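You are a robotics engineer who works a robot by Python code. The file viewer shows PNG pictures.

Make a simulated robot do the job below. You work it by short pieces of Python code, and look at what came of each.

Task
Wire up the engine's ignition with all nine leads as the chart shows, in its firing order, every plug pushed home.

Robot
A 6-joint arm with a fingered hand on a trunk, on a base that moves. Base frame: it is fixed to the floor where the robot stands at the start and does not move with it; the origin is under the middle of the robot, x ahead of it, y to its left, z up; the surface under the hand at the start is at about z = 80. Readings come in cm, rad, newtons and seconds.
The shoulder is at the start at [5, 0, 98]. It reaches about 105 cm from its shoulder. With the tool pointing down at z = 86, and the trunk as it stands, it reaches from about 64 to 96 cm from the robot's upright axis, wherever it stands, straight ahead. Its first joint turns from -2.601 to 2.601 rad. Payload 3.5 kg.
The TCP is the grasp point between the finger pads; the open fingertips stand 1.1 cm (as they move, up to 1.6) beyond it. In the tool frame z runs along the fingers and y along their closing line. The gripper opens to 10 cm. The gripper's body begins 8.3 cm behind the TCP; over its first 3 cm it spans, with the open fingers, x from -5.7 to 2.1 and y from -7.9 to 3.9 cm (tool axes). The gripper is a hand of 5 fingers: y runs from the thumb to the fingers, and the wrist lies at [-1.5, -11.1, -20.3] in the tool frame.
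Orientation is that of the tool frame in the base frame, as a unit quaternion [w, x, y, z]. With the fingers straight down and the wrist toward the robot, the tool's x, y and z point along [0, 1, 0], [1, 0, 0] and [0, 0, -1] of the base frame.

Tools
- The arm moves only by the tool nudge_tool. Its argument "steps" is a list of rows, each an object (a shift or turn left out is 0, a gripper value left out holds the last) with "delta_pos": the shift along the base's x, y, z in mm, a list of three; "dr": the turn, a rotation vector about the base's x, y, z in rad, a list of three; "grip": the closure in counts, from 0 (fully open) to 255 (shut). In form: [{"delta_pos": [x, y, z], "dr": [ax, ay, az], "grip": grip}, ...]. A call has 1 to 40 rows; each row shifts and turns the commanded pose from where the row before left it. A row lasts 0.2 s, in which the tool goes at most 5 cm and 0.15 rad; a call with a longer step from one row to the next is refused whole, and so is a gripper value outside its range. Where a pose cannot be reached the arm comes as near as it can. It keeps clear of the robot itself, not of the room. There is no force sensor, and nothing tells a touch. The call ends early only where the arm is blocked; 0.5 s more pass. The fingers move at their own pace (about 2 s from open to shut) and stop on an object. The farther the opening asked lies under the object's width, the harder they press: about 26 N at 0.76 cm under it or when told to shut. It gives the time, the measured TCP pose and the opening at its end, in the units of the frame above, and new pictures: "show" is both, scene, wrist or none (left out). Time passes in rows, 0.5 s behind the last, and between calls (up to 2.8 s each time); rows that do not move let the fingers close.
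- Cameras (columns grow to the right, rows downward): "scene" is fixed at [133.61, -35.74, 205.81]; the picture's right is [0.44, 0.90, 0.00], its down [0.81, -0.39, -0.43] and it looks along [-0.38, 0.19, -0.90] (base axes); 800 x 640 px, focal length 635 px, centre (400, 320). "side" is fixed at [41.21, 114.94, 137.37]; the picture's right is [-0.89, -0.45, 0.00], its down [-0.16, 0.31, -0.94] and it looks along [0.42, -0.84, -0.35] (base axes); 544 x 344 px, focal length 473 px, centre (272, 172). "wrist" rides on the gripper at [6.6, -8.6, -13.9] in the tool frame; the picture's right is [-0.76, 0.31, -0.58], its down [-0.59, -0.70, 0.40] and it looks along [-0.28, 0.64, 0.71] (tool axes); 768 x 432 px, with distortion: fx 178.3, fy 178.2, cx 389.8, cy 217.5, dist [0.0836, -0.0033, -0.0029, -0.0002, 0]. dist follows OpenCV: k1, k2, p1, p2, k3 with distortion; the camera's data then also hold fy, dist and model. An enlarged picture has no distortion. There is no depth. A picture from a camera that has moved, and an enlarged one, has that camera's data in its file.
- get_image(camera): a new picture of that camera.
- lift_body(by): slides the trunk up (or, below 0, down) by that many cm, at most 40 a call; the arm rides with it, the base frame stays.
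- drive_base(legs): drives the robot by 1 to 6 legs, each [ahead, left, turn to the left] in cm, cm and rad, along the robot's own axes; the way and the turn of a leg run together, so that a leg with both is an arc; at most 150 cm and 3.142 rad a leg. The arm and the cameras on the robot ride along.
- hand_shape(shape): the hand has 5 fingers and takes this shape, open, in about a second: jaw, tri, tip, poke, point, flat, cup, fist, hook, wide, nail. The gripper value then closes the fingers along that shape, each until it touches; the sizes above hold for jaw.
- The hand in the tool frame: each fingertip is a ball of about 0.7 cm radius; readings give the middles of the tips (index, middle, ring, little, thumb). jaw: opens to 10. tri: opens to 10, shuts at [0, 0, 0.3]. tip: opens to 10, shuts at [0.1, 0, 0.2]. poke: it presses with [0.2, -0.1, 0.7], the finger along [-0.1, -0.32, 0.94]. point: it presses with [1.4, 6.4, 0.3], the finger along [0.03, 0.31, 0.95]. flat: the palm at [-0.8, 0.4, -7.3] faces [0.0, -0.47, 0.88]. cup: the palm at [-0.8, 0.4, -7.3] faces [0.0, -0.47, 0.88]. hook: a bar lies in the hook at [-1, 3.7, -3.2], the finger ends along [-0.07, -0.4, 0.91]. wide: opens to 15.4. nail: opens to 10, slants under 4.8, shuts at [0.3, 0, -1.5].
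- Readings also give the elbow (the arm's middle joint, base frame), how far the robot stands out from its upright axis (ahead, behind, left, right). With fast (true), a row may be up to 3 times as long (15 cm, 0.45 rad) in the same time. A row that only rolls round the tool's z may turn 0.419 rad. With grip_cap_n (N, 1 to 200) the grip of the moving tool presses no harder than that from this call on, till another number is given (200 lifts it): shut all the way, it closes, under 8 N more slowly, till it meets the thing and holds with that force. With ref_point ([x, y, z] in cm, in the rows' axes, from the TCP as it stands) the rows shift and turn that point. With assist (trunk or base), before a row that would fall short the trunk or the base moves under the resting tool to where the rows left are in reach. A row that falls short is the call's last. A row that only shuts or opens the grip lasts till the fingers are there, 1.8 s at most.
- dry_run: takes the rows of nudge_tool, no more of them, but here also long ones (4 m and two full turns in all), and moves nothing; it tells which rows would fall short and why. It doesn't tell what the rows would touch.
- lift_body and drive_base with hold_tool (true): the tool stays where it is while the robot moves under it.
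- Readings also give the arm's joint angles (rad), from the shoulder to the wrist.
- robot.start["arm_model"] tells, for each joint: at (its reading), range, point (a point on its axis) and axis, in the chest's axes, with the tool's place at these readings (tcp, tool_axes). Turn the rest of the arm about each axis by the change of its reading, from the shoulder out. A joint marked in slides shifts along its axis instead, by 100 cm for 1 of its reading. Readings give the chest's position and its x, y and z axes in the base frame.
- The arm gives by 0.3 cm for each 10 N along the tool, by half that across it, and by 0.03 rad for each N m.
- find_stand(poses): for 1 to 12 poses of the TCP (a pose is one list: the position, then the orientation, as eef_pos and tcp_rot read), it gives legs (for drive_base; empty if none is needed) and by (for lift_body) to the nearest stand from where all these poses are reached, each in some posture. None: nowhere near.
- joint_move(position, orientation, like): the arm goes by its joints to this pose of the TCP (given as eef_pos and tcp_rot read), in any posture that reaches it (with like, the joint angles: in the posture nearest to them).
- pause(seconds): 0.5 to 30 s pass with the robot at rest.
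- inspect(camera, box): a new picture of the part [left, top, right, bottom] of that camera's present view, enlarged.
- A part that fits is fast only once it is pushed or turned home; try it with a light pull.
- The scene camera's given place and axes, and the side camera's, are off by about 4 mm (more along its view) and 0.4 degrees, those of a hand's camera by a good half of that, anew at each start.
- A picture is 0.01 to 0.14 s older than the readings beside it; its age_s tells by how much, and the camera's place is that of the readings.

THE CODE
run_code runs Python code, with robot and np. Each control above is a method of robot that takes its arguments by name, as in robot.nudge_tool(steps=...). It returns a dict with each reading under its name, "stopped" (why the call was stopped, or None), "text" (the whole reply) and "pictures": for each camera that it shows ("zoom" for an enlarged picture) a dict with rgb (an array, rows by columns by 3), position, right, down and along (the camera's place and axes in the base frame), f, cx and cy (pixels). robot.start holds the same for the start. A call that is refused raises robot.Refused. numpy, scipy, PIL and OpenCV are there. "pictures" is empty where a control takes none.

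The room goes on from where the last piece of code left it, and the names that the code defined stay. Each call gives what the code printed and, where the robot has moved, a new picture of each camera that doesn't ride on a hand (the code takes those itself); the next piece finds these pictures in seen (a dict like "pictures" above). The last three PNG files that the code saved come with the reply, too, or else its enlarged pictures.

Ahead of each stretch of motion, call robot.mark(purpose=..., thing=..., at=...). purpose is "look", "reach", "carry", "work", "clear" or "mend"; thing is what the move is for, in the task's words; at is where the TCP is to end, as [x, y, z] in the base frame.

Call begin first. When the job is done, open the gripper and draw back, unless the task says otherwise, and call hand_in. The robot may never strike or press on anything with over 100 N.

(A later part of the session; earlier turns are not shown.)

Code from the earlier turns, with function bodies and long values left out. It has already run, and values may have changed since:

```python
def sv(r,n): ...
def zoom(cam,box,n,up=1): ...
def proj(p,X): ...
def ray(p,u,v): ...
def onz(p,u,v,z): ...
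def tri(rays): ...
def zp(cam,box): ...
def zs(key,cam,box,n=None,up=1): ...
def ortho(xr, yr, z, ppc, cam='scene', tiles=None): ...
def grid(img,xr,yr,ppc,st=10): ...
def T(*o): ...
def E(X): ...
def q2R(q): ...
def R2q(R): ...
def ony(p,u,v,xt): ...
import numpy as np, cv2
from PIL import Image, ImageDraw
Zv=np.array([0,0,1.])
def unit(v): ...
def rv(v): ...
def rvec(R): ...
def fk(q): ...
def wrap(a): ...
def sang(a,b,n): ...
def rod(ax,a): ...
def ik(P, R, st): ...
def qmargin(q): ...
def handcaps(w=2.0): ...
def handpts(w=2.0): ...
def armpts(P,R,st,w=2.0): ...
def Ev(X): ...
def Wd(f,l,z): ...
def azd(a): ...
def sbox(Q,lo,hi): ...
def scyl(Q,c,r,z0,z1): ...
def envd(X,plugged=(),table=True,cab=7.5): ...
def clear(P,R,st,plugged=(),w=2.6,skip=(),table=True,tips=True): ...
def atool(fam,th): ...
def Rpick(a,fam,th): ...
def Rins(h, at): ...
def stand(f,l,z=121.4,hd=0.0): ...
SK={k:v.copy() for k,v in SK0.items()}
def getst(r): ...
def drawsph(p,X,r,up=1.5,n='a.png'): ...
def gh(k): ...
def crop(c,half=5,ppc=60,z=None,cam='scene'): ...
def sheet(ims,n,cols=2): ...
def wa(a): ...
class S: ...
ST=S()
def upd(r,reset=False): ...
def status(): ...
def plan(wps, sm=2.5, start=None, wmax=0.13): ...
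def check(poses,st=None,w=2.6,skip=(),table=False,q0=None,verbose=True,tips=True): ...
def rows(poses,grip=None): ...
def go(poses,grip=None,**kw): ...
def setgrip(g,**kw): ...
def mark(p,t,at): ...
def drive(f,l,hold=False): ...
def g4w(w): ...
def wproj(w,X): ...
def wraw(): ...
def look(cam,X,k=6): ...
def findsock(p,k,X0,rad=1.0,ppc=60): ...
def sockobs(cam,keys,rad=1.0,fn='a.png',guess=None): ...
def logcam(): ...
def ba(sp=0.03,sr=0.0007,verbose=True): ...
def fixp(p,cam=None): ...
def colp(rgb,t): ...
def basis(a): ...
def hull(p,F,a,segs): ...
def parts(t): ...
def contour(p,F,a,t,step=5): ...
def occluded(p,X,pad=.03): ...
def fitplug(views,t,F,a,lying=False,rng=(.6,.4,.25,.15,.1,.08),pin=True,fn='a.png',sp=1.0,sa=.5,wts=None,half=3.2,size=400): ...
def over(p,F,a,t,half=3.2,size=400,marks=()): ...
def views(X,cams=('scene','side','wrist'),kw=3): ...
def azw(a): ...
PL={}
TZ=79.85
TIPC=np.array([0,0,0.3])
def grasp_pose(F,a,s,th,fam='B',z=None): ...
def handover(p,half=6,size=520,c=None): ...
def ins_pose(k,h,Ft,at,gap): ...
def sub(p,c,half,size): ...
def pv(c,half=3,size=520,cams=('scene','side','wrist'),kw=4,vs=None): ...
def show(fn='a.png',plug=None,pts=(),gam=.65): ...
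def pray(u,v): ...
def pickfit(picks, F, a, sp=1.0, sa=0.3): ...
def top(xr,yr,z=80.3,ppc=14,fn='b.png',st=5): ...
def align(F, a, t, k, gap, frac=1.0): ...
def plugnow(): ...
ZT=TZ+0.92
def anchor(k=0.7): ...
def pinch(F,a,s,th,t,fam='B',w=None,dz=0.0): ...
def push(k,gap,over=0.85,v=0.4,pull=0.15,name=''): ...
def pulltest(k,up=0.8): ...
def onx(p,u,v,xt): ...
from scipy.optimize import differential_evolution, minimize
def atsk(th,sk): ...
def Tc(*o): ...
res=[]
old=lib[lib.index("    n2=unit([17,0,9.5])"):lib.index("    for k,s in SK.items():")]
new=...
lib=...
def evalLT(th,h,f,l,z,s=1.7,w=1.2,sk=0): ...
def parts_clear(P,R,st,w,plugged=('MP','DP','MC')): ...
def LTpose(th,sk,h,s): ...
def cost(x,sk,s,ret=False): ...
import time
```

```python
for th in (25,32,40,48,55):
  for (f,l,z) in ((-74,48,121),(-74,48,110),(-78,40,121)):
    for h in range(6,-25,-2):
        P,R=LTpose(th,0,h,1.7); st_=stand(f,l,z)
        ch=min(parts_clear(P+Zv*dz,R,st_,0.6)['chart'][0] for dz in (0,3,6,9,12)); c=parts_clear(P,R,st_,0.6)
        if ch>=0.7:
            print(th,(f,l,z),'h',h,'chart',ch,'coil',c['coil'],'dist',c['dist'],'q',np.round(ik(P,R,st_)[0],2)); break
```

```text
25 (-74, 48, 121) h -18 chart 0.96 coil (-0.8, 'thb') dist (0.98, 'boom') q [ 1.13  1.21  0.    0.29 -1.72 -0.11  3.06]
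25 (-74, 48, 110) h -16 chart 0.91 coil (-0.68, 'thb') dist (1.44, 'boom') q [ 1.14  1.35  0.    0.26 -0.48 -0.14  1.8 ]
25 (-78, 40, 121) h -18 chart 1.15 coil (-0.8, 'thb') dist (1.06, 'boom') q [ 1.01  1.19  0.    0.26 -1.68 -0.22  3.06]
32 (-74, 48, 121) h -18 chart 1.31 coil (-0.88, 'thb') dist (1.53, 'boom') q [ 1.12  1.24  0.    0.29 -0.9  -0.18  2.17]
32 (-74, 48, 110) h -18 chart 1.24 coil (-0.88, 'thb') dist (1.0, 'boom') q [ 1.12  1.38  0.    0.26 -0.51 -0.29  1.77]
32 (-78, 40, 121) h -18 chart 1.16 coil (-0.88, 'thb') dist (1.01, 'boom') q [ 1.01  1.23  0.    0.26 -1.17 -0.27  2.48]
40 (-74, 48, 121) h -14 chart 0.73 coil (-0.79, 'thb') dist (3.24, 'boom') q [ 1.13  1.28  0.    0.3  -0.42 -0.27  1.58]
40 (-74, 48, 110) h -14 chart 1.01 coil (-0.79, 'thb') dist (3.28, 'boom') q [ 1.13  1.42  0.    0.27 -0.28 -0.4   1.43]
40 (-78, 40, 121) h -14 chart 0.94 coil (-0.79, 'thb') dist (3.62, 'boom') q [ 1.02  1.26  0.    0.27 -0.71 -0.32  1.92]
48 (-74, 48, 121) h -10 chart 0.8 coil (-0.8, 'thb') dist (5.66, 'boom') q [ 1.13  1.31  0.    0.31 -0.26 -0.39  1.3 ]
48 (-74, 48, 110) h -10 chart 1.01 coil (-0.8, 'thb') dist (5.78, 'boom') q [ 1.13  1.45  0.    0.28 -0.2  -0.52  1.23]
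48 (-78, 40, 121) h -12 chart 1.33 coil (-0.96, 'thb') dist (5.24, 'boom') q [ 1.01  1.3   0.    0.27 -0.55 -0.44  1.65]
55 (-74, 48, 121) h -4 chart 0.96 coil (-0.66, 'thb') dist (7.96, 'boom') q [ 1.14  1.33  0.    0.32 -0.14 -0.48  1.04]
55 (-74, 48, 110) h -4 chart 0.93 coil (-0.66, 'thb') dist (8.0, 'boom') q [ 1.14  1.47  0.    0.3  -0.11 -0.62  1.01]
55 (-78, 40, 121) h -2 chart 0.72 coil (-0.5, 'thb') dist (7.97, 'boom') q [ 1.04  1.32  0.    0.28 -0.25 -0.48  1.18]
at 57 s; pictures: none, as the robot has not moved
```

```python
for th in (20,28,36,44,52,58):
  for (f,l,z) in ((-75,48,121),(-75,48,110),(-76,48,103)):
   for s in (1.9,):
    for h in range(8,-25,-1):
        P,R=LTpose(th,0,h,s); st_=stand(f,l,z)
        ch=min(parts_clear(P+Zv*dz,R,st_,0.6)['chart'] for dz in (0,2)); c=parts_clear(P,R,st_,0.6)
        if ch[0]>=0.6:
            X,r_,n=armpts(P,R,st_,0.6); d=envd(X)['coil']-r_; i=d.argmin()
            print(th,(f,l,z),'h',h,'chart',ch,'coil',c['coil'],np.round(R.T@(X[i]-P),1),'q',np.round(ik(P,R,st_)[0],2)); break
pv(SK['CT']+np.array([0,-2.5,-4]),6,cams=('scene','side'),size=600)
th=np.linspace(0,6.28,40); ring=np.stack([np.cos(th),np.sin(th),0*th],1)
show('a.png',pts=[SK['LT']]); im=Image.open('a.png'); d=ImageDraw.Draw(im)
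for i,p in enumerate(ST.pv):
    for r_,z in ((2.85,89.6),(2.3,90.5),(2.85,80.6)):
        c=SK['CT'].copy(); c[2]=z; d.point([(u+600*i,v) for u,v in proj(p,c+r_*ring)],fill=(0,255,255))
im.save('a.png')
```

```text
20 (-75, 48, 121) h -5 chart (0.68, 'boom') coil (-0.11, 'thb') [-0.  -2.3 -1.2] q [ 1.19  1.2   0.    0.31  2.03 -0.21 -0.74]
20 (-75, 48, 110) h -1 chart (0.62, 'boom') coil (0.05, 'thb') [-0.  -2.3 -1.2] q [ 1.21  1.33  0.    0.28  1.39 -0.28 -0.11]
20 (-76, 48, 103) h -1 chart (0.72, 'boom') coil (0.05, 'thb') [-0.  -2.3 -1.2] q [ 1.2   1.43  0.    0.27  1.09 -0.3   0.21]
28 (-75, 48, 121) h -3 chart (0.77, 'boom') coil (-0.07, 'thb') [-0.  -2.3 -1.2] q [ 1.19  1.23  0.    0.31  1.29 -0.19 -0.1 ]
28 (-75, 48, 110) h -6 chart (0.71, 'boom') coil (-0.18, 'thb') [-0.  -2.3 -1.2] q [ 1.18  1.37  0.    0.27  0.59 -0.22  0.64]
28 (-76, 48, 103) h -7 chart (0.7, 'boom') coil (-0.22, 'thb') [-0.  -2.5 -1.8] q [ 1.16  1.46  0.    0.27  0.32 -0.29  0.92]
36 (-75, 48, 121) h -9 chart (0.87, 'boom') coil (-0.4, 'thb') [ 0.  -2.8 -2.4] q [ 1.15  1.26  0.    0.3   0.04 -0.18  1.12]
36 (-75, 48, 110) h -8 chart (0.63, 'boom') coil (-0.34, 'thb') [ 0.  -2.8 -2.4] q [ 1.16  1.4   0.    0.28  0.08 -0.32  1.07]
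36 (-76, 48, 103) h -8 chart (0.68, 'boom') coil (-0.34, 'thb') [ 0.  -2.8 -2.4] q [ 1.14  1.5   0.    0.27  0.04 -0.41  1.11]
44 (-75, 48, 121) h -8 chart (0.81, 'boom') coil (-0.47, 'thb') [-0.  -2.8 -2.4] q [ 1.14  1.3   0.    0.31 -0.12 -0.32  1.18]
44 (-75, 48, 110) h -8 chart (0.8, 'boom') coil (-0.47, 'thb') [-0.  -2.8 -2.4] q [ 1.14  1.44  0.    0.29 -0.08 -0.46  1.14]
44 (-76, 48, 103) h -8 chart (0.83, 'boom') coil (-0.47, 'thb') [-0.  -2.8 -2.4] q [ 1.13  1.53  0.    0.29 -0.09 -0.55  1.15]
52 (-75, 48, 121) h -4 chart (0.74, 'boom') coil (-0.5, 'thb') [ 0.  -3.6 -4.2] q [ 1.14  1.33  0.    0.32 -0.1  -0.44  1.04]
52 (-75, 48, 110) h -4 chart (0.74, 'boom') coil (-0.5, 'thb') [ 0.  -3.6 -4.2] q [ 1.14  1.47  0.    0.3  -0.08 -0.58  1.01]
52 (-76, 48, 103) h -4 chart (0.65, 'boom') coil (-0.5, 'thb') [ 0.  -3.6 -4.2] q [ 1.13  1.56  0.    0.3  -0.08 -0.67  1.02]
58 (-75, 48, 121) h 2 chart (0.61, 'boom') coil (-0.35, 'thb') [ 0.  -3.6 -4.2] q [ 1.14  1.35  0.    0.33 -0.02 -0.52  0.83]
58 (-75, 48, 110) h 2 chart (0.71, 'boom') coil (-0.35, 'thb') [ 0.  -3.6 -4.2] q [ 1.14  1.48  0.    0.31 -0.02 -0.66  0.83]
58 (-76, 48, 103) h 2 chart (0.78, 'boom') coil (-0.35, 'thb') [ 0.  -3.6 -4.2] q [ 1.13  1.57  0.    0.31 -0.03 -0.75  0.84]
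at 57 s; pictures: a.png
```

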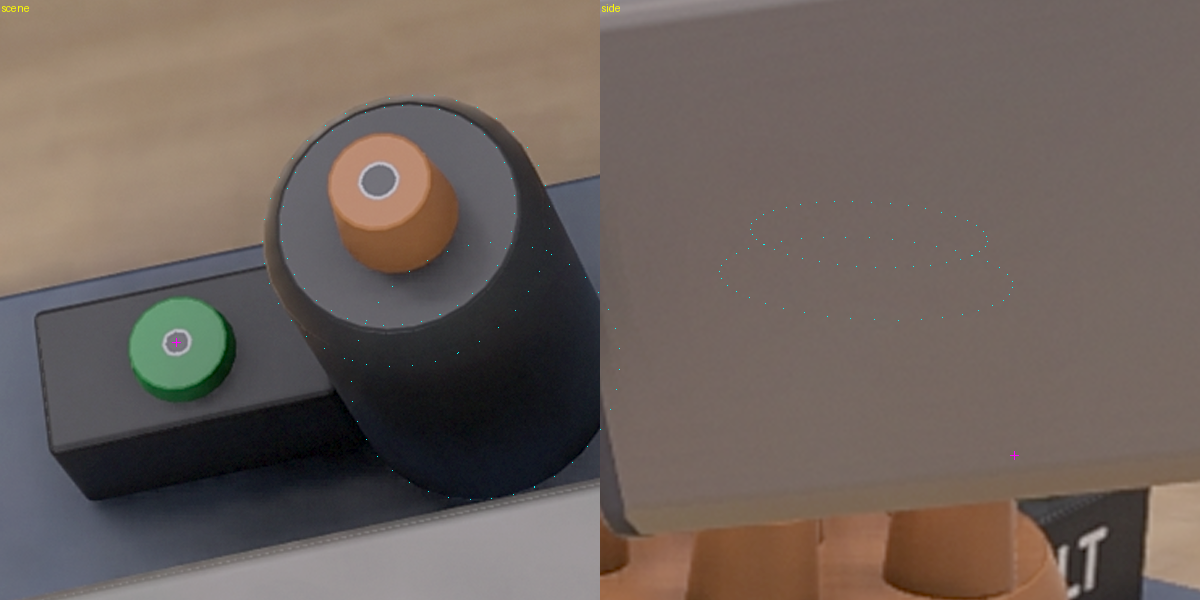

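```python
lib9=r'''
def release(k,w=2.6,name=''):
    mark('clear',name or ('plug in '+k),ST.Pc-3*ST.Rc[:,2])
    go(plan([(ST.Pc-Zv*.12,None,0.3)],sm=0),grip=g4w(w)); r=robot.nudge_tool(steps=[{},{}]); upd(r)
    if k not in ST.plugged: ST.plugged.append(k)
    print('released, w',ST.w)
def hoverlook(t,F,a,lying=1.0,fn='a.png'):
    anchor(); vs=views(F,kw=2.5)
    F,a,info,im=fitplug(vs,t,F,a,lying=lying,fn=None,size=380); print('plug',F,a,'az',round(azw(a),1),info)
    sheet([handover(p,size=380) for p in vs]+im,fn,len(vs)); return F,a
'''
open('lib9.py','w').write(lib9); exec(lib9)
release('DP',name='yellow plug in distributor PICK-UP')
F,a=PL['G1']; Pg,Rg=grasp_pose(F,a,1.35,52,z=ZT)
mark('reach','green lead plug',Pg)
back=ST.Pc-4.0*ST.Rc[:,2]+Zv*.5
path=plan([(back,None,1.5),(Pg+[0,0,11],Rg,2.5),(Pg+[0,0,2.5],Rg,2)]); c=check(path,w=2.7,skip=('pDP','sDP'))
if c[0]>.5 and c[1]>0.02:
    go(path); F,a=hoverlook('green',F,a)
```

```text
t 57.9 P [ 90.81 -12.58  86.09] E [-10.765  10.521  86.09 ] err [ 0.077  0.023 -0.18 ] rerr [ 0.001 -0.001  0.002] w 1.86 stopped None
   q [ 0.173  1.286  0.     0.169 -0.902 -1.161  2.599] stand [-87.203  20.2   119.71 ] -0.003 idx [0.13 1.25 0.33] thb [-0.26 -1.43  0.36]
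released, w 2.52
rows 30 clear (1.5, 'boxes', 'idx', 0) qmargin (np.float64(0.207), 23, array([-0.11,  1.29,  0.  ,  0.04, -1.14, -0.9 ,  0.47])) jump 0.13 qend [-0.12  1.15  0.    0.07 -1.24 -0.84  0.57]
t 65.3 P [84.24  4.93 83.38] E [-21.251  26.007  83.38 ] err [ 0.088 -0.201 -0.076] rerr [-0.003  0.006  0.001] w 2.52 stopped None
   q [-0.115  1.148  0.     0.07  -1.232 -0.843  0.557] stand [-87.222  20.237 119.71 ] -0.003 idx [-0.01  1.94  0.42] thb [ 0.02 -2.09  0.31]
anchor: cam-tcp [-0.069 -0.053 -0.001] Pc [84.189  4.972 83.402]
plug [84.143  3.541 80.474] [-0.02  -1.     0.001] az -91.1 [('scene', 39, 0.015), ('side', 24, 0.023), ('wrist', 28, 0.02)]
at 65 s; pictures: scene, side, a.png
```

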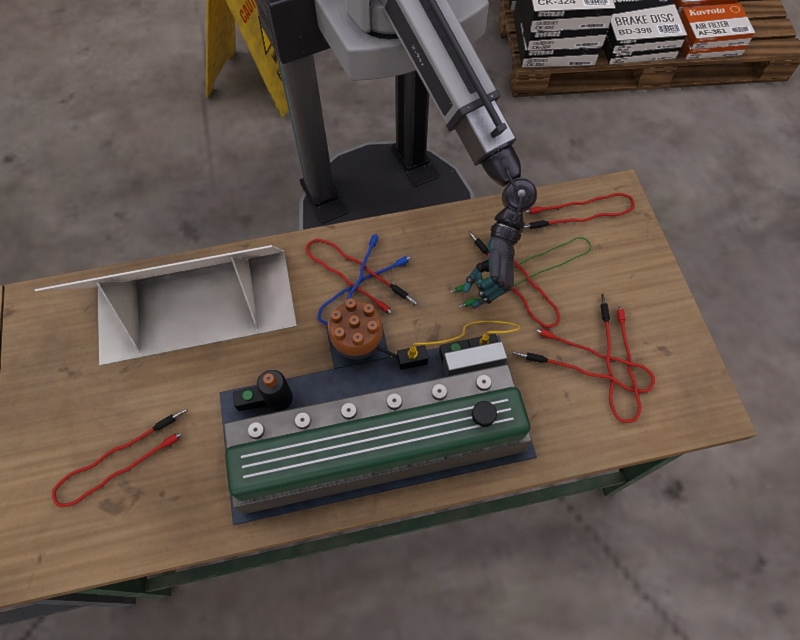

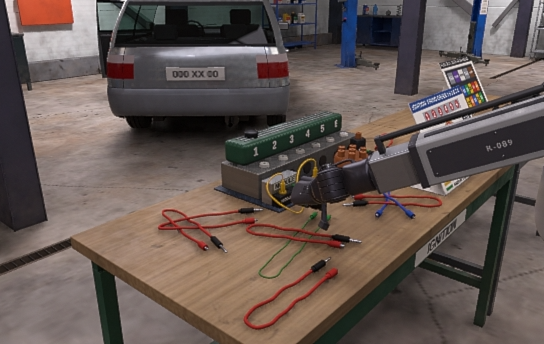

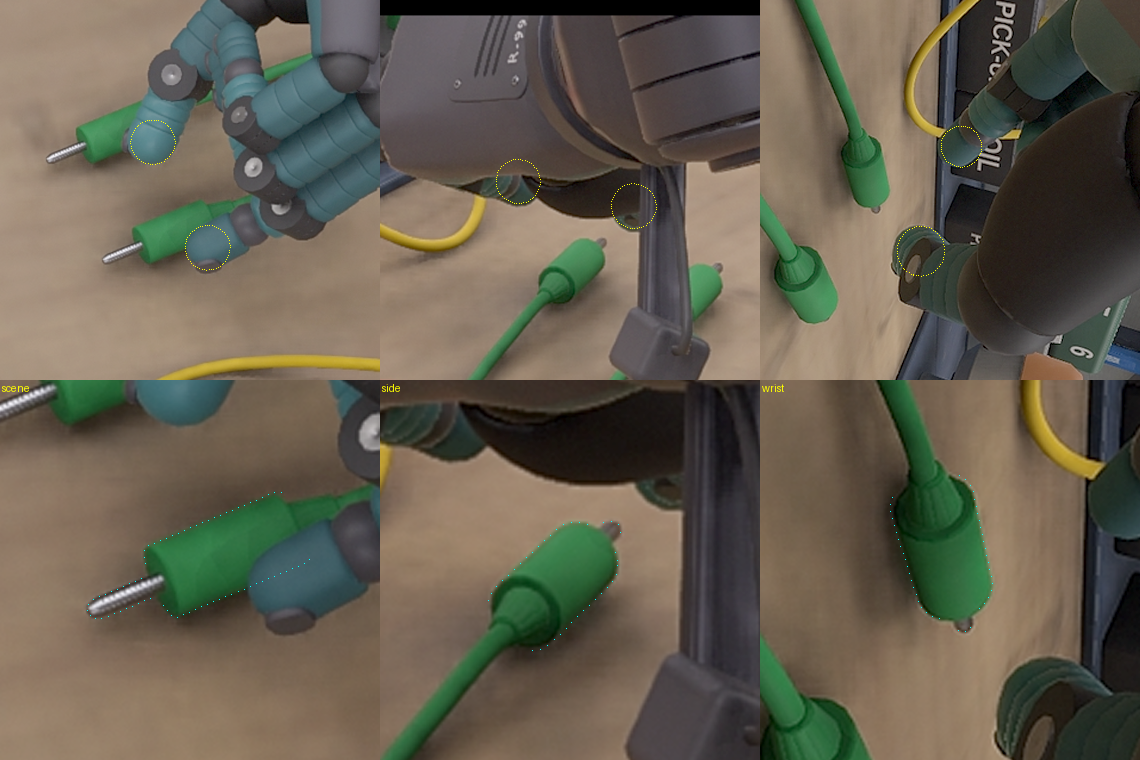

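```python
pinch(F,a,1.35,52,'green',w=2.15)
ST.Ft[1]=ST.tips[[0,4],1].mean()
F,a=plugnow(); pv(F-a*.8,3.0,size=400); show('b.png',(F,a,'green'))
if ST.w<1.3:
    ST.at=unit(ST.at+np.array([-.05,0.03,-.04]))
    Ph,Ri=ins_pose('MC',0,ST.Ft,ST.at,1.4+1.0)
    mark('carry','green lead plug to module COIL',SK['MC']+Zv*1.5)
    path=plan([(ST.Pc+[0,-1,4],None,1.5),(Wd(-17,21,94),Ri,2.5),(Ph+Zv*3.5,Ri,1.5),(Ph,Ri,1.0)]); c=check(path,w=1.0)
    if c[0]>.3 and c[1]>0.02:
        go(path); anchor(.5)
        F,a=plugnow(); pv(F+Zv*.3,3.0); show('a.png',(F,a,'green'),[SK['MC']])
```

```text
t 66.8 P [84.04  5.34 80.99] E [-21.541  26.359  80.99 ] err [-0.134  0.213  0.055] rerr [-0.001 -0.002  0.   ] w 2.37 stopped None
   q [-0.122  1.103  0.     0.079 -1.285 -0.829  0.625] stand [-87.232  20.234 119.71 ] -0.003 idx [-0.01  1.94  0.42] thb [-0.12 -1.87  0.28]
t 69.1 P [84.03  5.36 81.  ] E [-21.555  26.376  81.   ] err [-0.144  0.233  0.065] rerr [-0.001 -0.002  0.   ] w 0.74 stopped None
   q [-0.122  1.103  0.     0.079 -1.285 -0.827  0.627] stand [-87.242  20.232 119.71 ] -0.003 idx [-0.01  1.22  0.27] thb [-0.14 -1.03  0.15]
rows 31 clear (1.52, 'module', 'thb', 30) qmargin (np.float64(0.271), 19, array([ 0.01,  1.34,  0.  ,  0.05, -0.97, -1.04,  2.26])) jump 0.11 qend [ 0.07  1.29  0.    0.13 -0.95 -0.97  2.46]
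t 75.6 P [93.04 -3.87 88.48] E [-10.635  19.511  88.48 ] err [-0.073  0.076 -0.135] rerr [-0.     0.    -0.005] w 0.0 stopped None
   q [ 0.07   1.293  0.     0.126 -0.953 -0.979  2.466] stand [-87.196  20.212 119.71 ] -0.003 idx [0.13 0.51 0.07] thb [-0.2  -0.13  0.12]
anchor: cam-tcp [-0.046  0.018  0.121] Pc [93.065 -3.904 88.578]
at 76 s; pictures: scene, side, b.png, a.png
```

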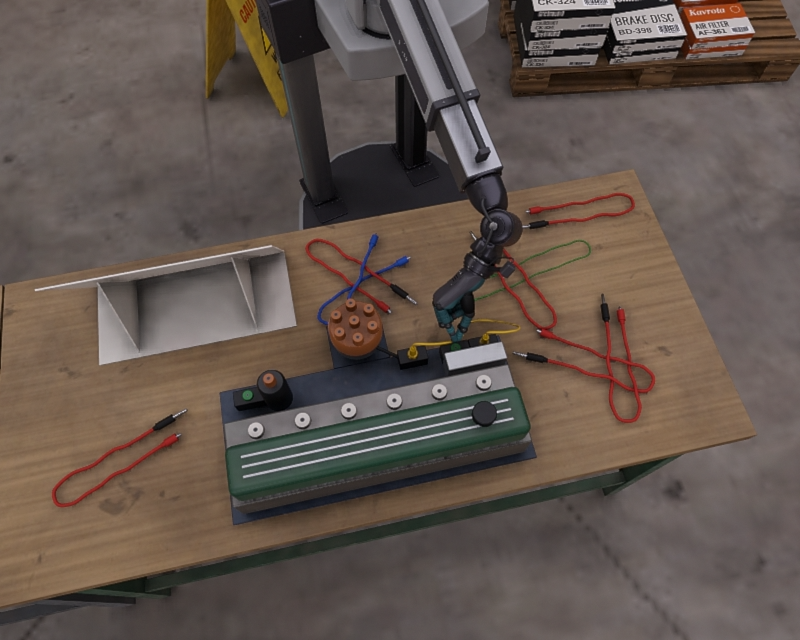

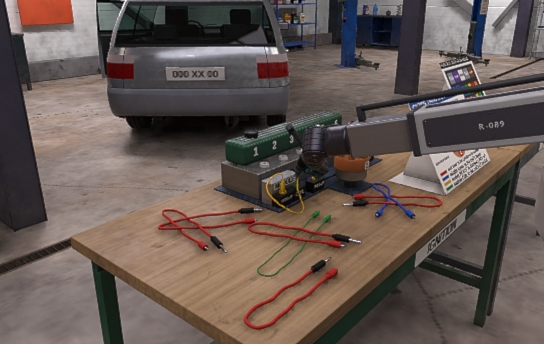

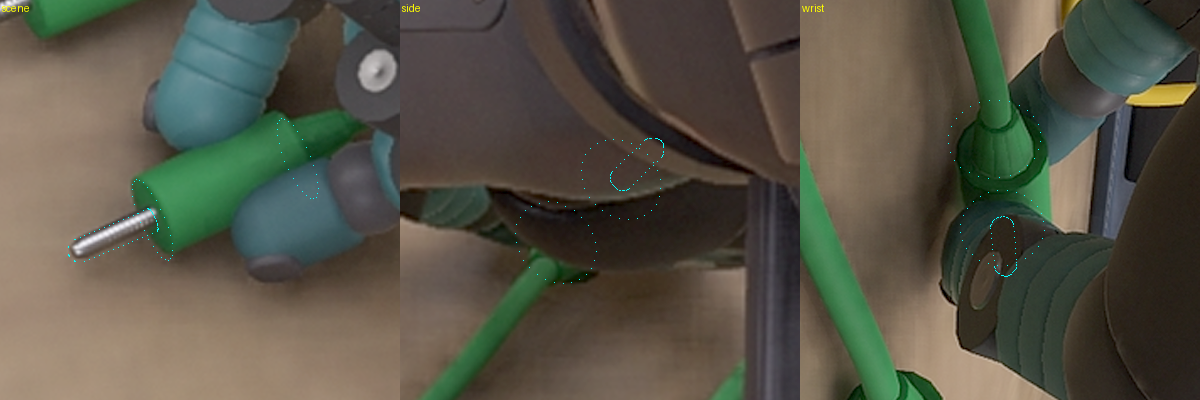

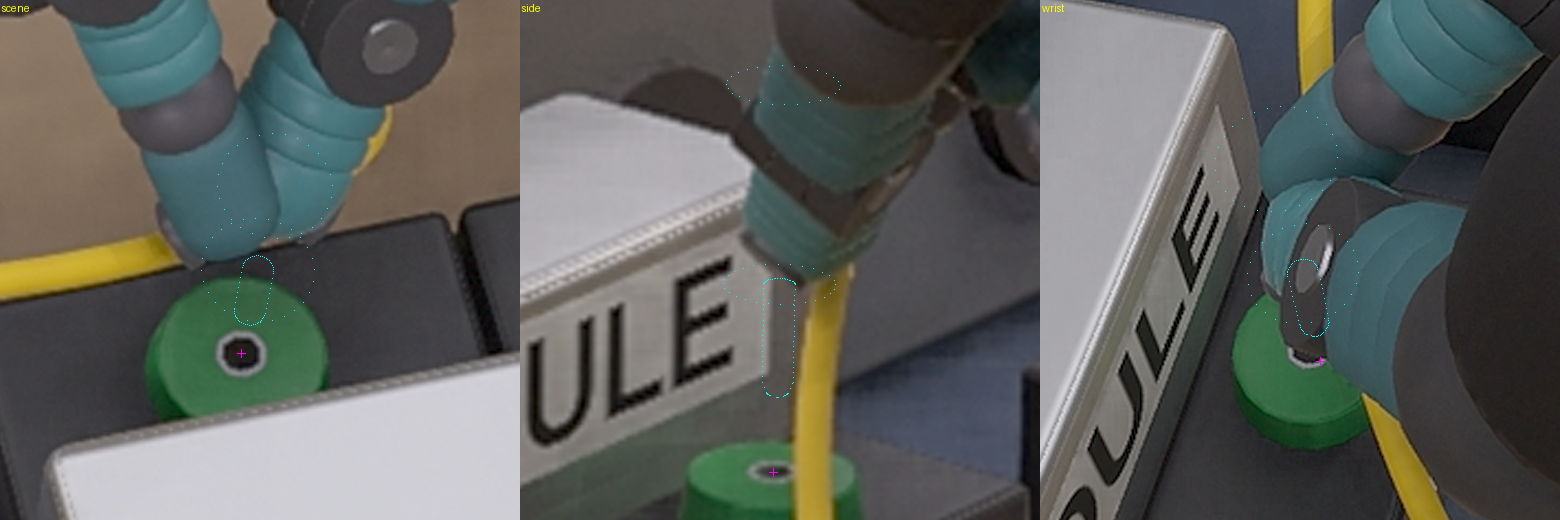

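```python
c=np.array([82.5,5,80.5]); pv(c,6,kw=2); show('a.png')
F,a,info,im=fitplug(views([84,4,80.5],kw=2.5),'green',PL['G1'][0],PL['G1'][1],lying=.5,fn='b.png',rng=(1,.8,.6,.4,.25,.15,.1,.08)); print(F,a,azw(a),info)
```

```text
[83.927  2.472 80.392] [-0.051 -0.999 -0.013] -92.89670407442736 [('side', 24, 0.022), ('wrist', 58, 0.016)]
at 76 s; pictures: a.png, b.png
```

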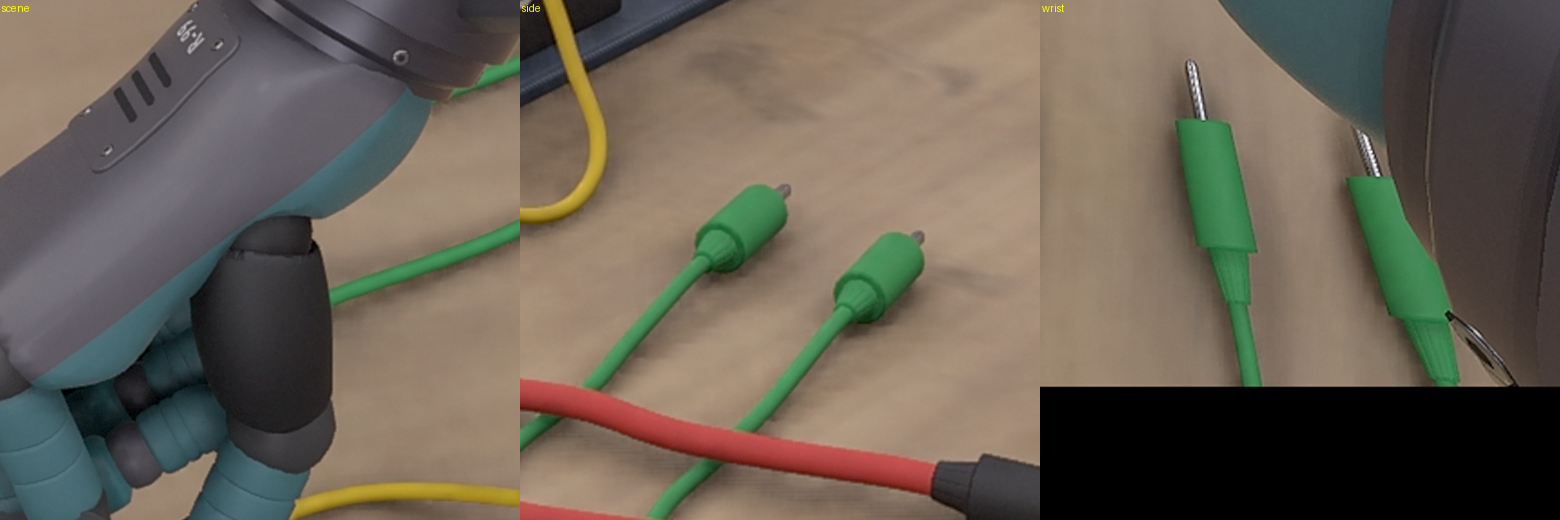

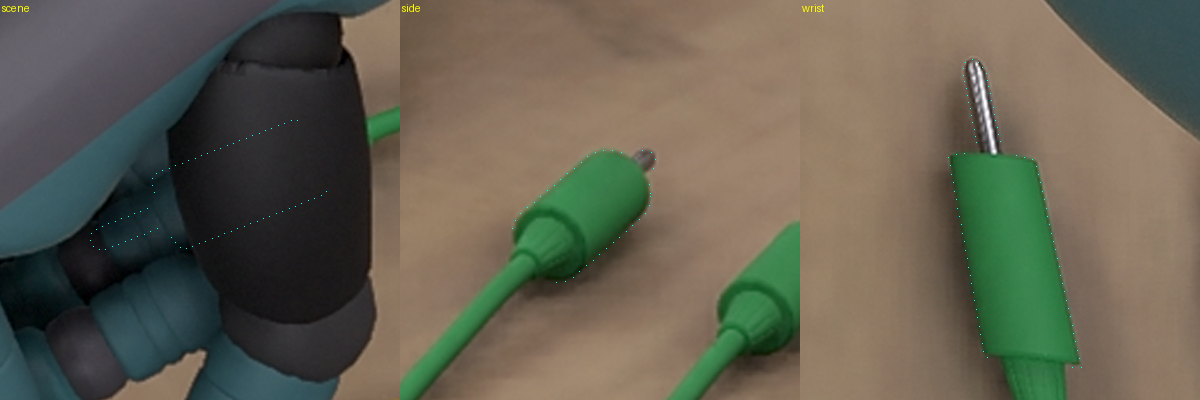

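```python
PL['G1']=(F,a); Pg,Rg=grasp_pose(F,a,1.35,48,z=ZT)
mark('mend','green lead plug, regrip',Pg)
back=ST.Pc-3.0*ST.Rc[:,2]+Zv*1.5
path=plan([(back,None,1.5),(Pg+[0,0,10],Rg,2.5),(Pg+[0,0,1.5],Rg,2)]); c=check(path,w=2.2)
if c[0]>.3 and c[1]>0.02:
    go(path,grip=g4w(2.2)); F,a=hoverlook('green',F,a)
```

```text
rows 27 clear (1.8, 'module', 'thb', 0) qmargin (np.float64(0.202), 20, array([-0.07,  1.3 ,  0.  ,  0.04, -1.05, -0.86,  0.46])) jump 0.13 qend [-0.08  1.15  0.    0.07 -1.17 -0.8   0.56]
t 81.4 P [83.95  3.96 82.35] E [-21.305  24.996  82.35 ] err [-0.057 -0.08  -0.124] rerr [0.004 0.006 0.001] w 2.12 stopped None
   q [-0.075  1.15   0.     0.068 -1.157 -0.794  0.548] stand [-87.22   20.227 119.71 ] -0.003 idx [-0.04  1.68  0.46] thb [ 0.03 -1.9   0.35]
anchor: cam-tcp [ 0.059  0.172 -0.051] Pc [83.988  4.044 82.369]
plug [83.901  2.663 80.477] [-0.036 -0.999 -0.018] az -92.1 [('scene', 31, 0.017), ('side', 21, 0.025), ('wrist', 21, 0.023)]
at 81 s; pictures: scene, side, a.png
```

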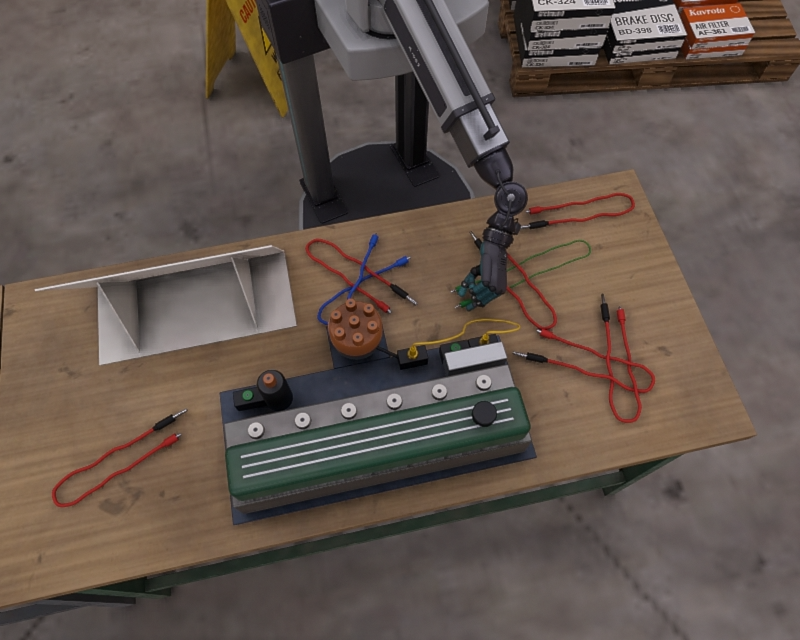

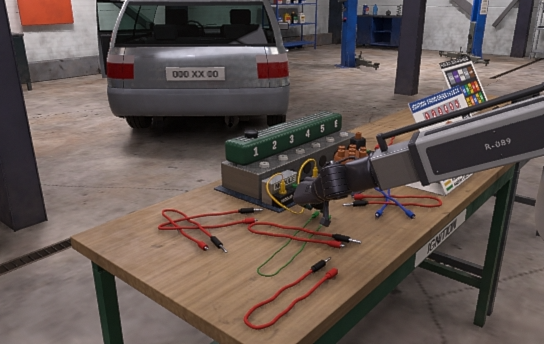

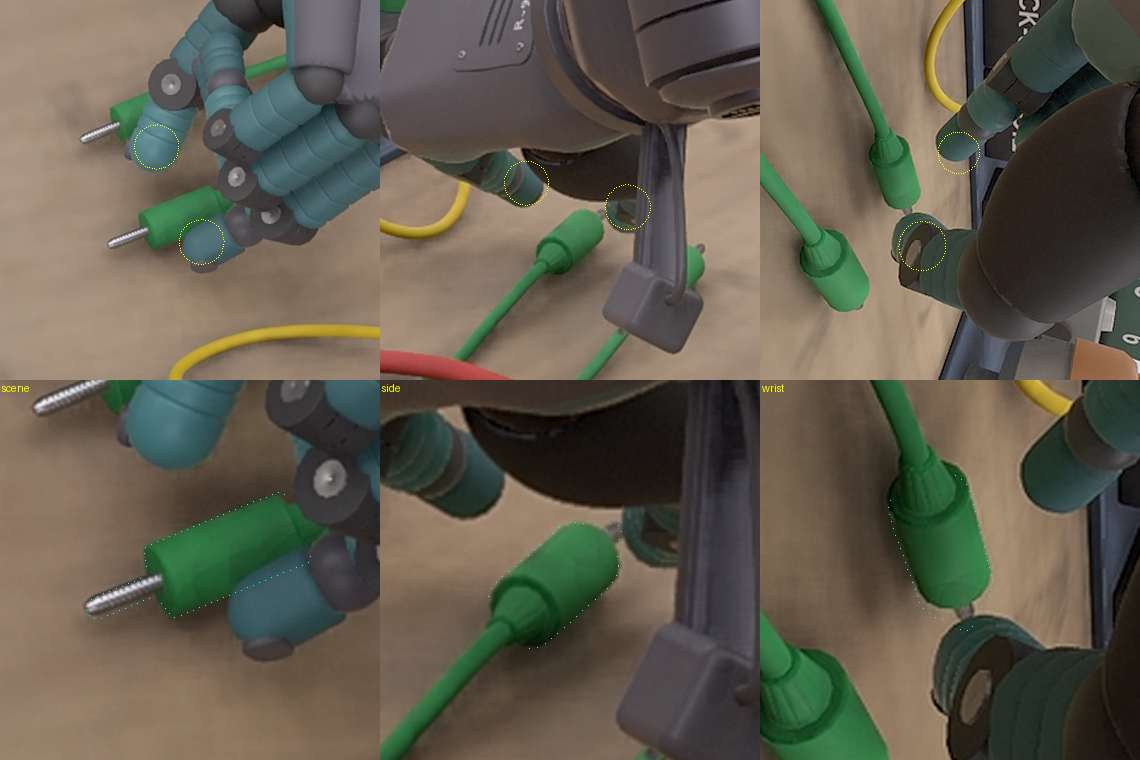

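```python
Pg,Rg=grasp_pose(F,a,1.3,48,z=TZ+.55)
go(plan([(Pg,Rg,0.6)],sm=1.5)); print(ST.tips[[0,4]])
r=robot.nudge_tool(steps=[{'grip':255},{},{},{}],grip_cap_n=15); upd(r); status()
ST.at=Rg.T@a; ST.Ft=Rg.T@(F-Pg-Zv*max(0,ST.P[2]-ST.Pc[2])); ST.Ft[1]=ST.tips[[0,4],1].mean(); ST.t='green'
pA=pv(F-a*.8,3.0,size=390,cams=('scene','wrist'))
go(plan([(ST.Pc+[0,0,2.5],None,0.9)],sm=1.5))
F,a=plugnow(); pB=pv(F-a*.8,3.0,size=390,cams=('scene','wrist')); ST.pv=pA+pB; show('a.png',(F,a,'green'))
```

```text
t 82.9 P [83.92  4.2  81.04] E [-21.391  25.223  81.04 ] err [-0.035  0.019  0.435] rerr [-0.001 -0.004 -0.002] w 2.28 stopped None
   q [-0.079  1.122  0.     0.072 -1.19  -0.773  0.59 ] stand [-87.326  20.242 119.62 ] -0.003 idx [-0.04  1.68  0.46] thb [-0.19 -1.92  0.16]
[[-0.04  1.68  0.46]
 [-0.19 -1.92  0.16]]
t 84.2 P [83.87  4.22 81.04] E [-21.444  25.231  81.04 ] err [-0.085  0.039  0.435] rerr [-0.005 -0.005 -0.002] w 1.07 stopped None
   q [-0.08   1.121  0.     0.072 -1.199 -0.773  0.597] stand [-87.341  20.259 119.62 ] -0.003 idx [0.04 1.72 0.35] thb [-0.23 -1.04  0.44]
t 85.7 P [83.98  4.19 83.32] E [-21.33   25.227  83.32 ] err [0.025 0.009 0.215] rerr [ 0.001 -0.002 -0.002] w 1.48 stopped None
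   q [-0.079  1.162  0.     0.061 -1.154 -0.789  0.539] stand [-87.225  20.205 119.67 ] -0.003 idx [0.11 1.2  0.32] thb [-0.01 -1.02  0.29]
at 87 s; pictures: scene, side, a.png
```

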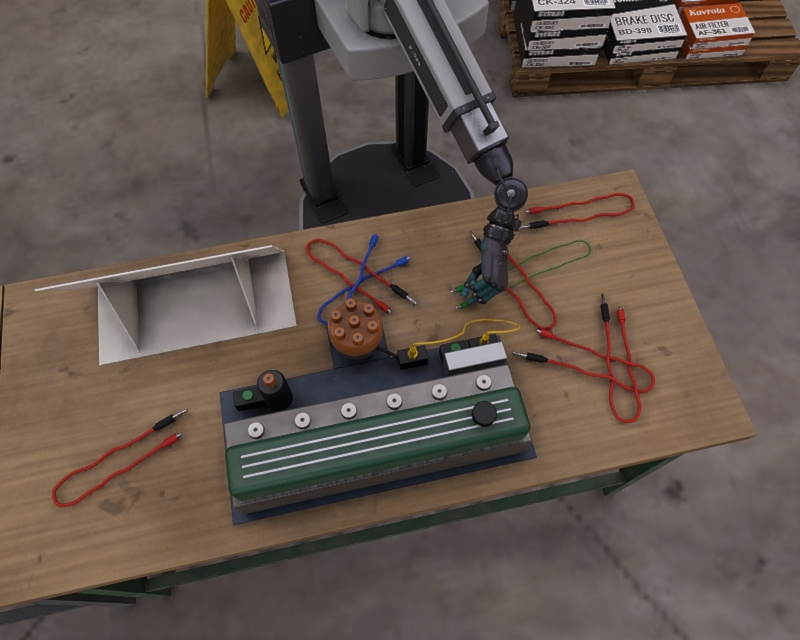

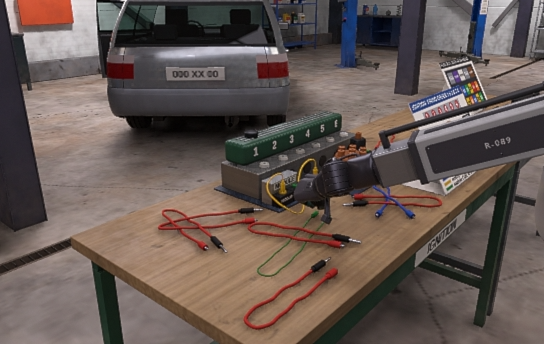

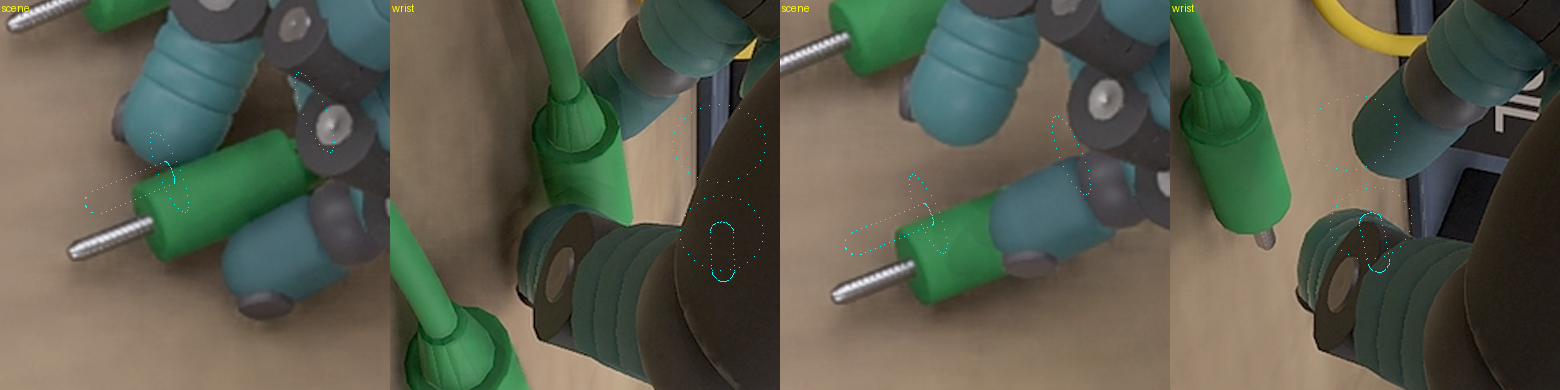

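```python
r=robot.nudge_tool(steps=[{'grip':g4w(2.25)}],grip_cap_n=200); upd(r); status()
F,a=hoverlook('green',[83.9,2.66,80.47],wa(-92),fn='b.png')
Pg,Rg=grasp_pose(F,a,1.3,48,z=TZ+.85)
go(plan([(Pg,Rg,0.7)],sm=1.5))
r=robot.nudge_tool(steps=[{'grip':g4w(0.8)},{},{},{}]); upd(r); status()
ST.at=Rg.T@a; ST.Ft=Rg.T@(F+Zv*.15-Pg-Zv*max(0,ST.P[2]-ST.Pc[2])); ST.Ft[1]=ST.tips[[0,4],1].mean(); ST.t='green'
pv(F-a*.8,3.0,cams=('scene','wrist')); show('a.png',(F,a,'green'))
```

```text
t 87.5 P [83.98  4.2  83.3 ] E [-21.332  25.237  83.3  ] err [0.025 0.019 0.195] rerr [ 0.001 -0.002 -0.002] w 2.07 stopped None
   q [-0.079  1.162  0.     0.061 -1.155 -0.789  0.539] stand [-87.225  20.205 119.67 ] -0.003 idx [0.   1.77 0.44] thb [-0.05 -1.87  0.29]
anchor: cam-tcp [-0.102 -0.046  0.003] Pc [83.937  4.178 83.243]
plug [84.148  2.648 80.496] [-0.034 -0.999 -0.014] az -92.0 [('scene', 33, 0.017), ('side', 23, 0.026), ('wrist', 28, 0.012)]
t 89.0 P [84.05  4.36 80.95] E [-21.302  25.409  80.95 ] err [-0.15   0.193  0.046] rerr [ 0.002 -0.004 -0.006] w 2.14 stopped None
   q [-0.08   1.124  0.     0.073 -1.189 -0.777  0.586] stand [-87.269  20.215 119.68 ] -0.003 idx [0.   1.77 0.44] thb [-0.2  -1.91  0.28]
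t 90.3 P [84.14  4.07 81.11] E [-21.146  25.148  81.11 ] err [-0.06  -0.097  0.206] rerr [-0.006 -0.006  0.   ] w 0.85 stopped None
   q [-0.079  1.124  0.     0.073 -1.203 -0.771  0.592] stand [-87.373  20.138 119.7  ] -0.003 idx [0.27 1.37 0.33] thb [-0.08 -0.77  0.23]
at 91 s; pictures: scene, side, b.png, a.png
```

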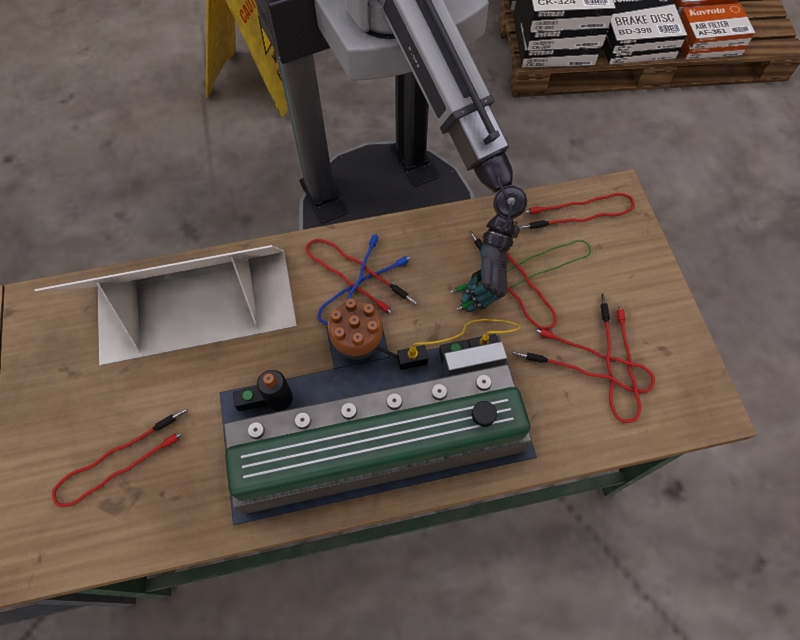

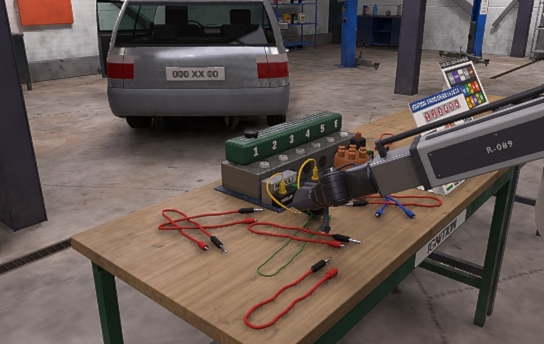

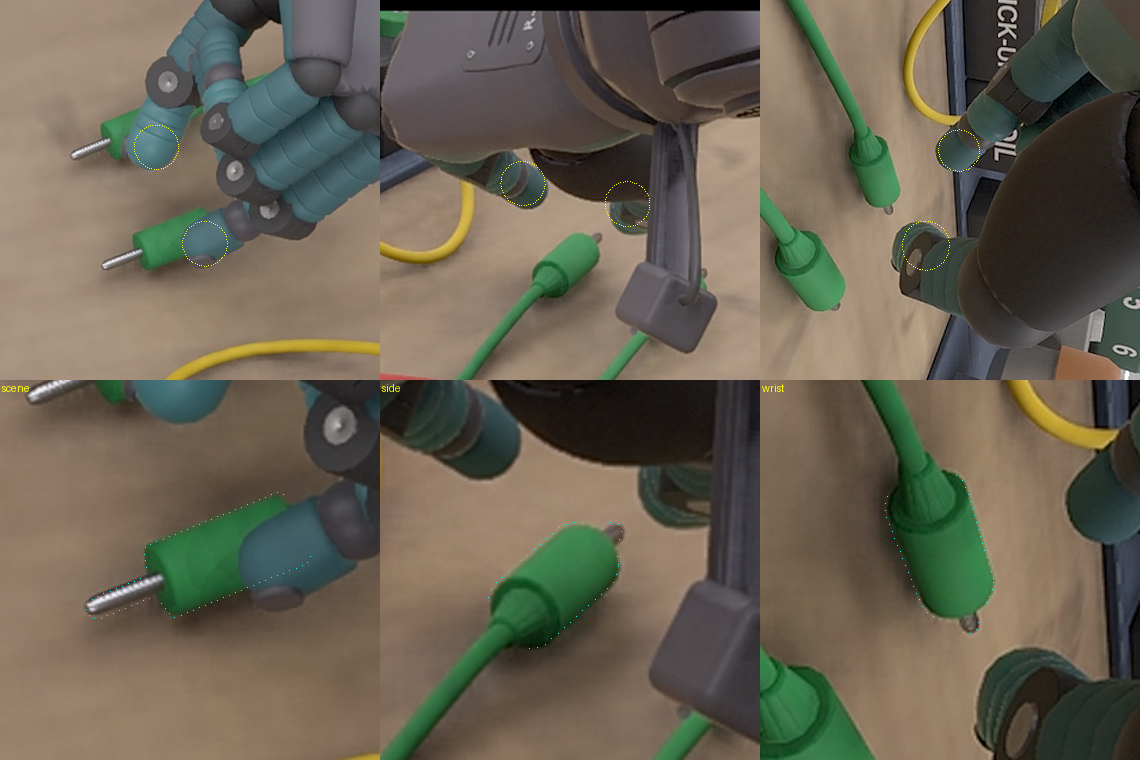

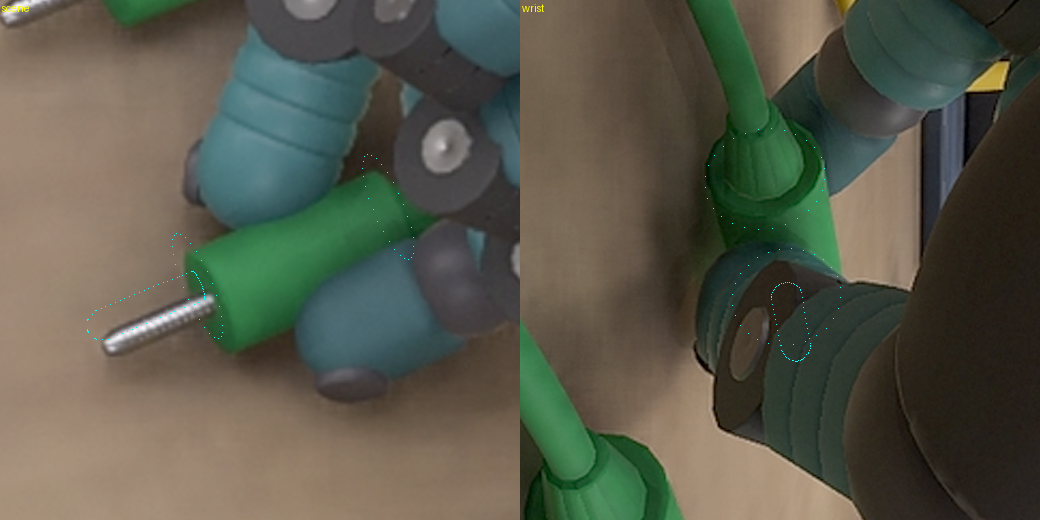

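```python
mark('carry','green lead plug to module COIL',SK['MC']+Zv*1.5)
go(plan([(ST.Pc+[0,-1.5,3.5],None,1.0)],sm=1.5))
F,a=plugnow(); pv(F-a*.8,3.0); show('a.png',(F,a,'green'))
```

```text
t 92.0 P [84.13  2.84 84.31] E [-20.868  23.95   84.31 ] err [-0.07   0.173 -0.094] rerr [ 0.    -0.002  0.001] w 0.9 stopped None
   q [-0.051  1.18   0.     0.059 -1.14  -0.77   0.494] stand [-87.312  20.225 119.73 ] -0.003 idx [0.09 1.4  0.29] thb [-0.02 -1.07  0.3 ]
at 92 s; pictures: scene, side, a.png
```

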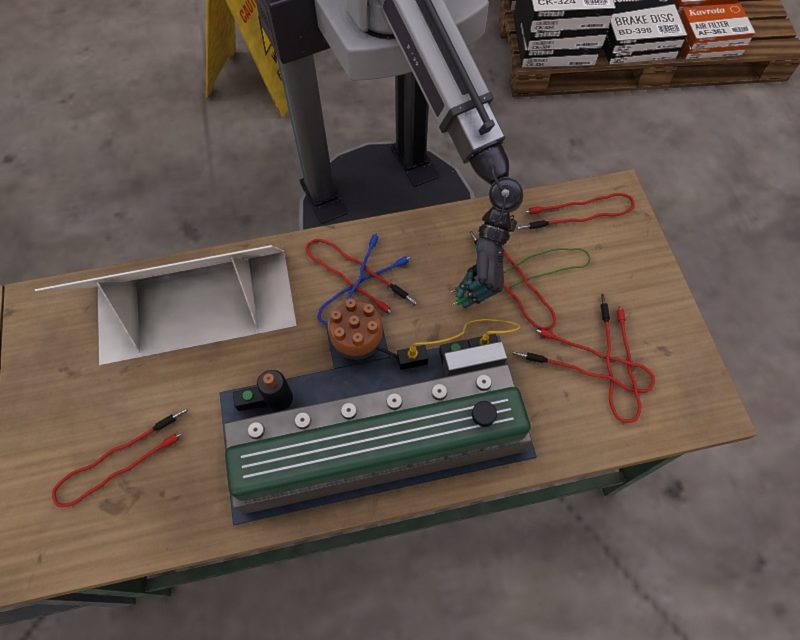

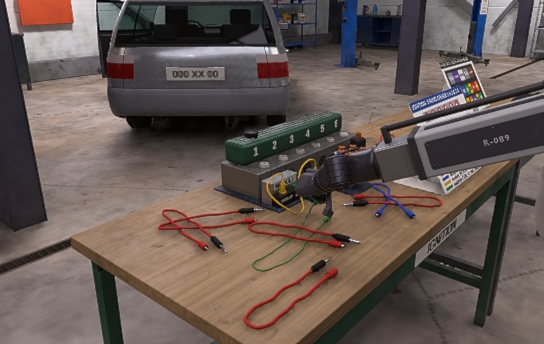

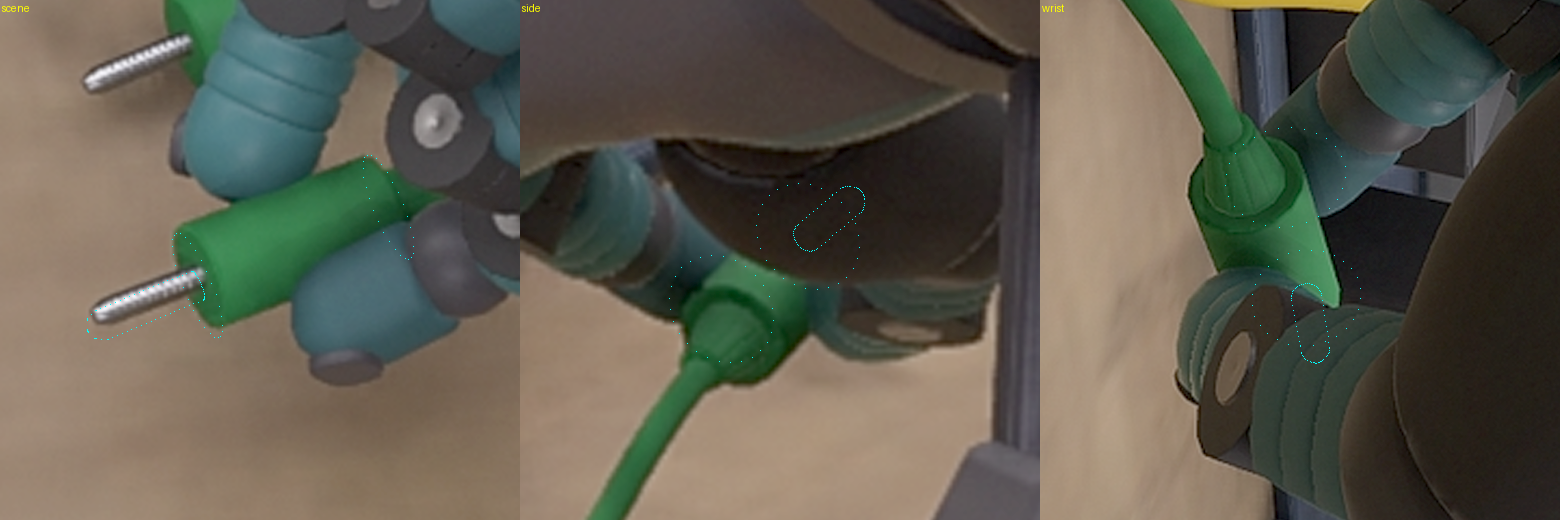

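```python
F,a=pickfit([(1.4,93,315),(0,200,275),(-2.45,388,203),(-2.45,733,335),(-3.35,703,372),(-2.45,1245,183),(-3.35,1226,132)],F,a)
def inhand(F,a):
    Ft=ST.R.T@(F+Zv*.13-ST.P); at=ST.R.T@a; m=ST.tips[[0,4]].mean(0); d=m-Ft; s=d@at; print('Ft',Ft,'at',at,'theta',round(np.degrees(np.arctan2(at[2],abs(at[0]))),1),'grip s',round(-s,2),'tips off axis',d-s*at)
inhand(F,a)
```

```text
resid [0.01, 0.01, 0.05, 0.05, 0.04, 0.06, 0.04]
Ft [-0.888  0.244  1.357] at [-0.751  0.031  0.66 ] theta 41.3 grip s 1.4 tips off axis [-0.125 -0.036 -0.141]
at 92 s; pictures: none, as the robot has not moved
```

```python
ST.Ft=ST.Rc.T@(F-ST.Pc); ST.at=ST.Rc.T@a
Ph,Ri=ins_pose('MC',0,ST.Ft,ST.at,1.4+1.2)
path=plan([(Wd(-17,21,92),Ri,2.5),(Ph+Zv*2.5,Ri,1.5),(Ph,Ri,1.0)]); c=check(path,w=1.0)
if c[0]>.3 and c[1]>0.02:
    go(path); anchor(.5)
    F,a=plugnow(); pv(F+Zv*.3,3.0); show('a.png',(F,a,'green'),[SK['MC']])
```

```text
rows 28 clear (1.59, 'module', 'thb', 27) qmargin (np.float64(0.225), 13, array([ 0.01,  1.25,  0.  ,  0.05, -1.14, -0.89,  2.01])) jump 0.12 qend [ 0.07  1.26  0.    0.12 -1.08 -0.9   2.64]
t 98.1 P [93.04 -3.75 88.49] E [-10.663  19.628  88.49 ] err [-0.02   0.104 -0.144] rerr [-0.004 -0.001  0.004] w 0.85 stopped None
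   q [ 0.065  1.253  0.     0.115 -1.079 -0.899  2.639] stand [-87.298  20.208 119.73 ] -0.003 idx [0.14 1.22 0.26] thb [ 0.05 -1.21  0.23]
anchor: cam-tcp [-0.084 -0.109  0.183] Pc [93.029 -3.829 88.608]
at 98 s; pictures: scene, side, a.png
```

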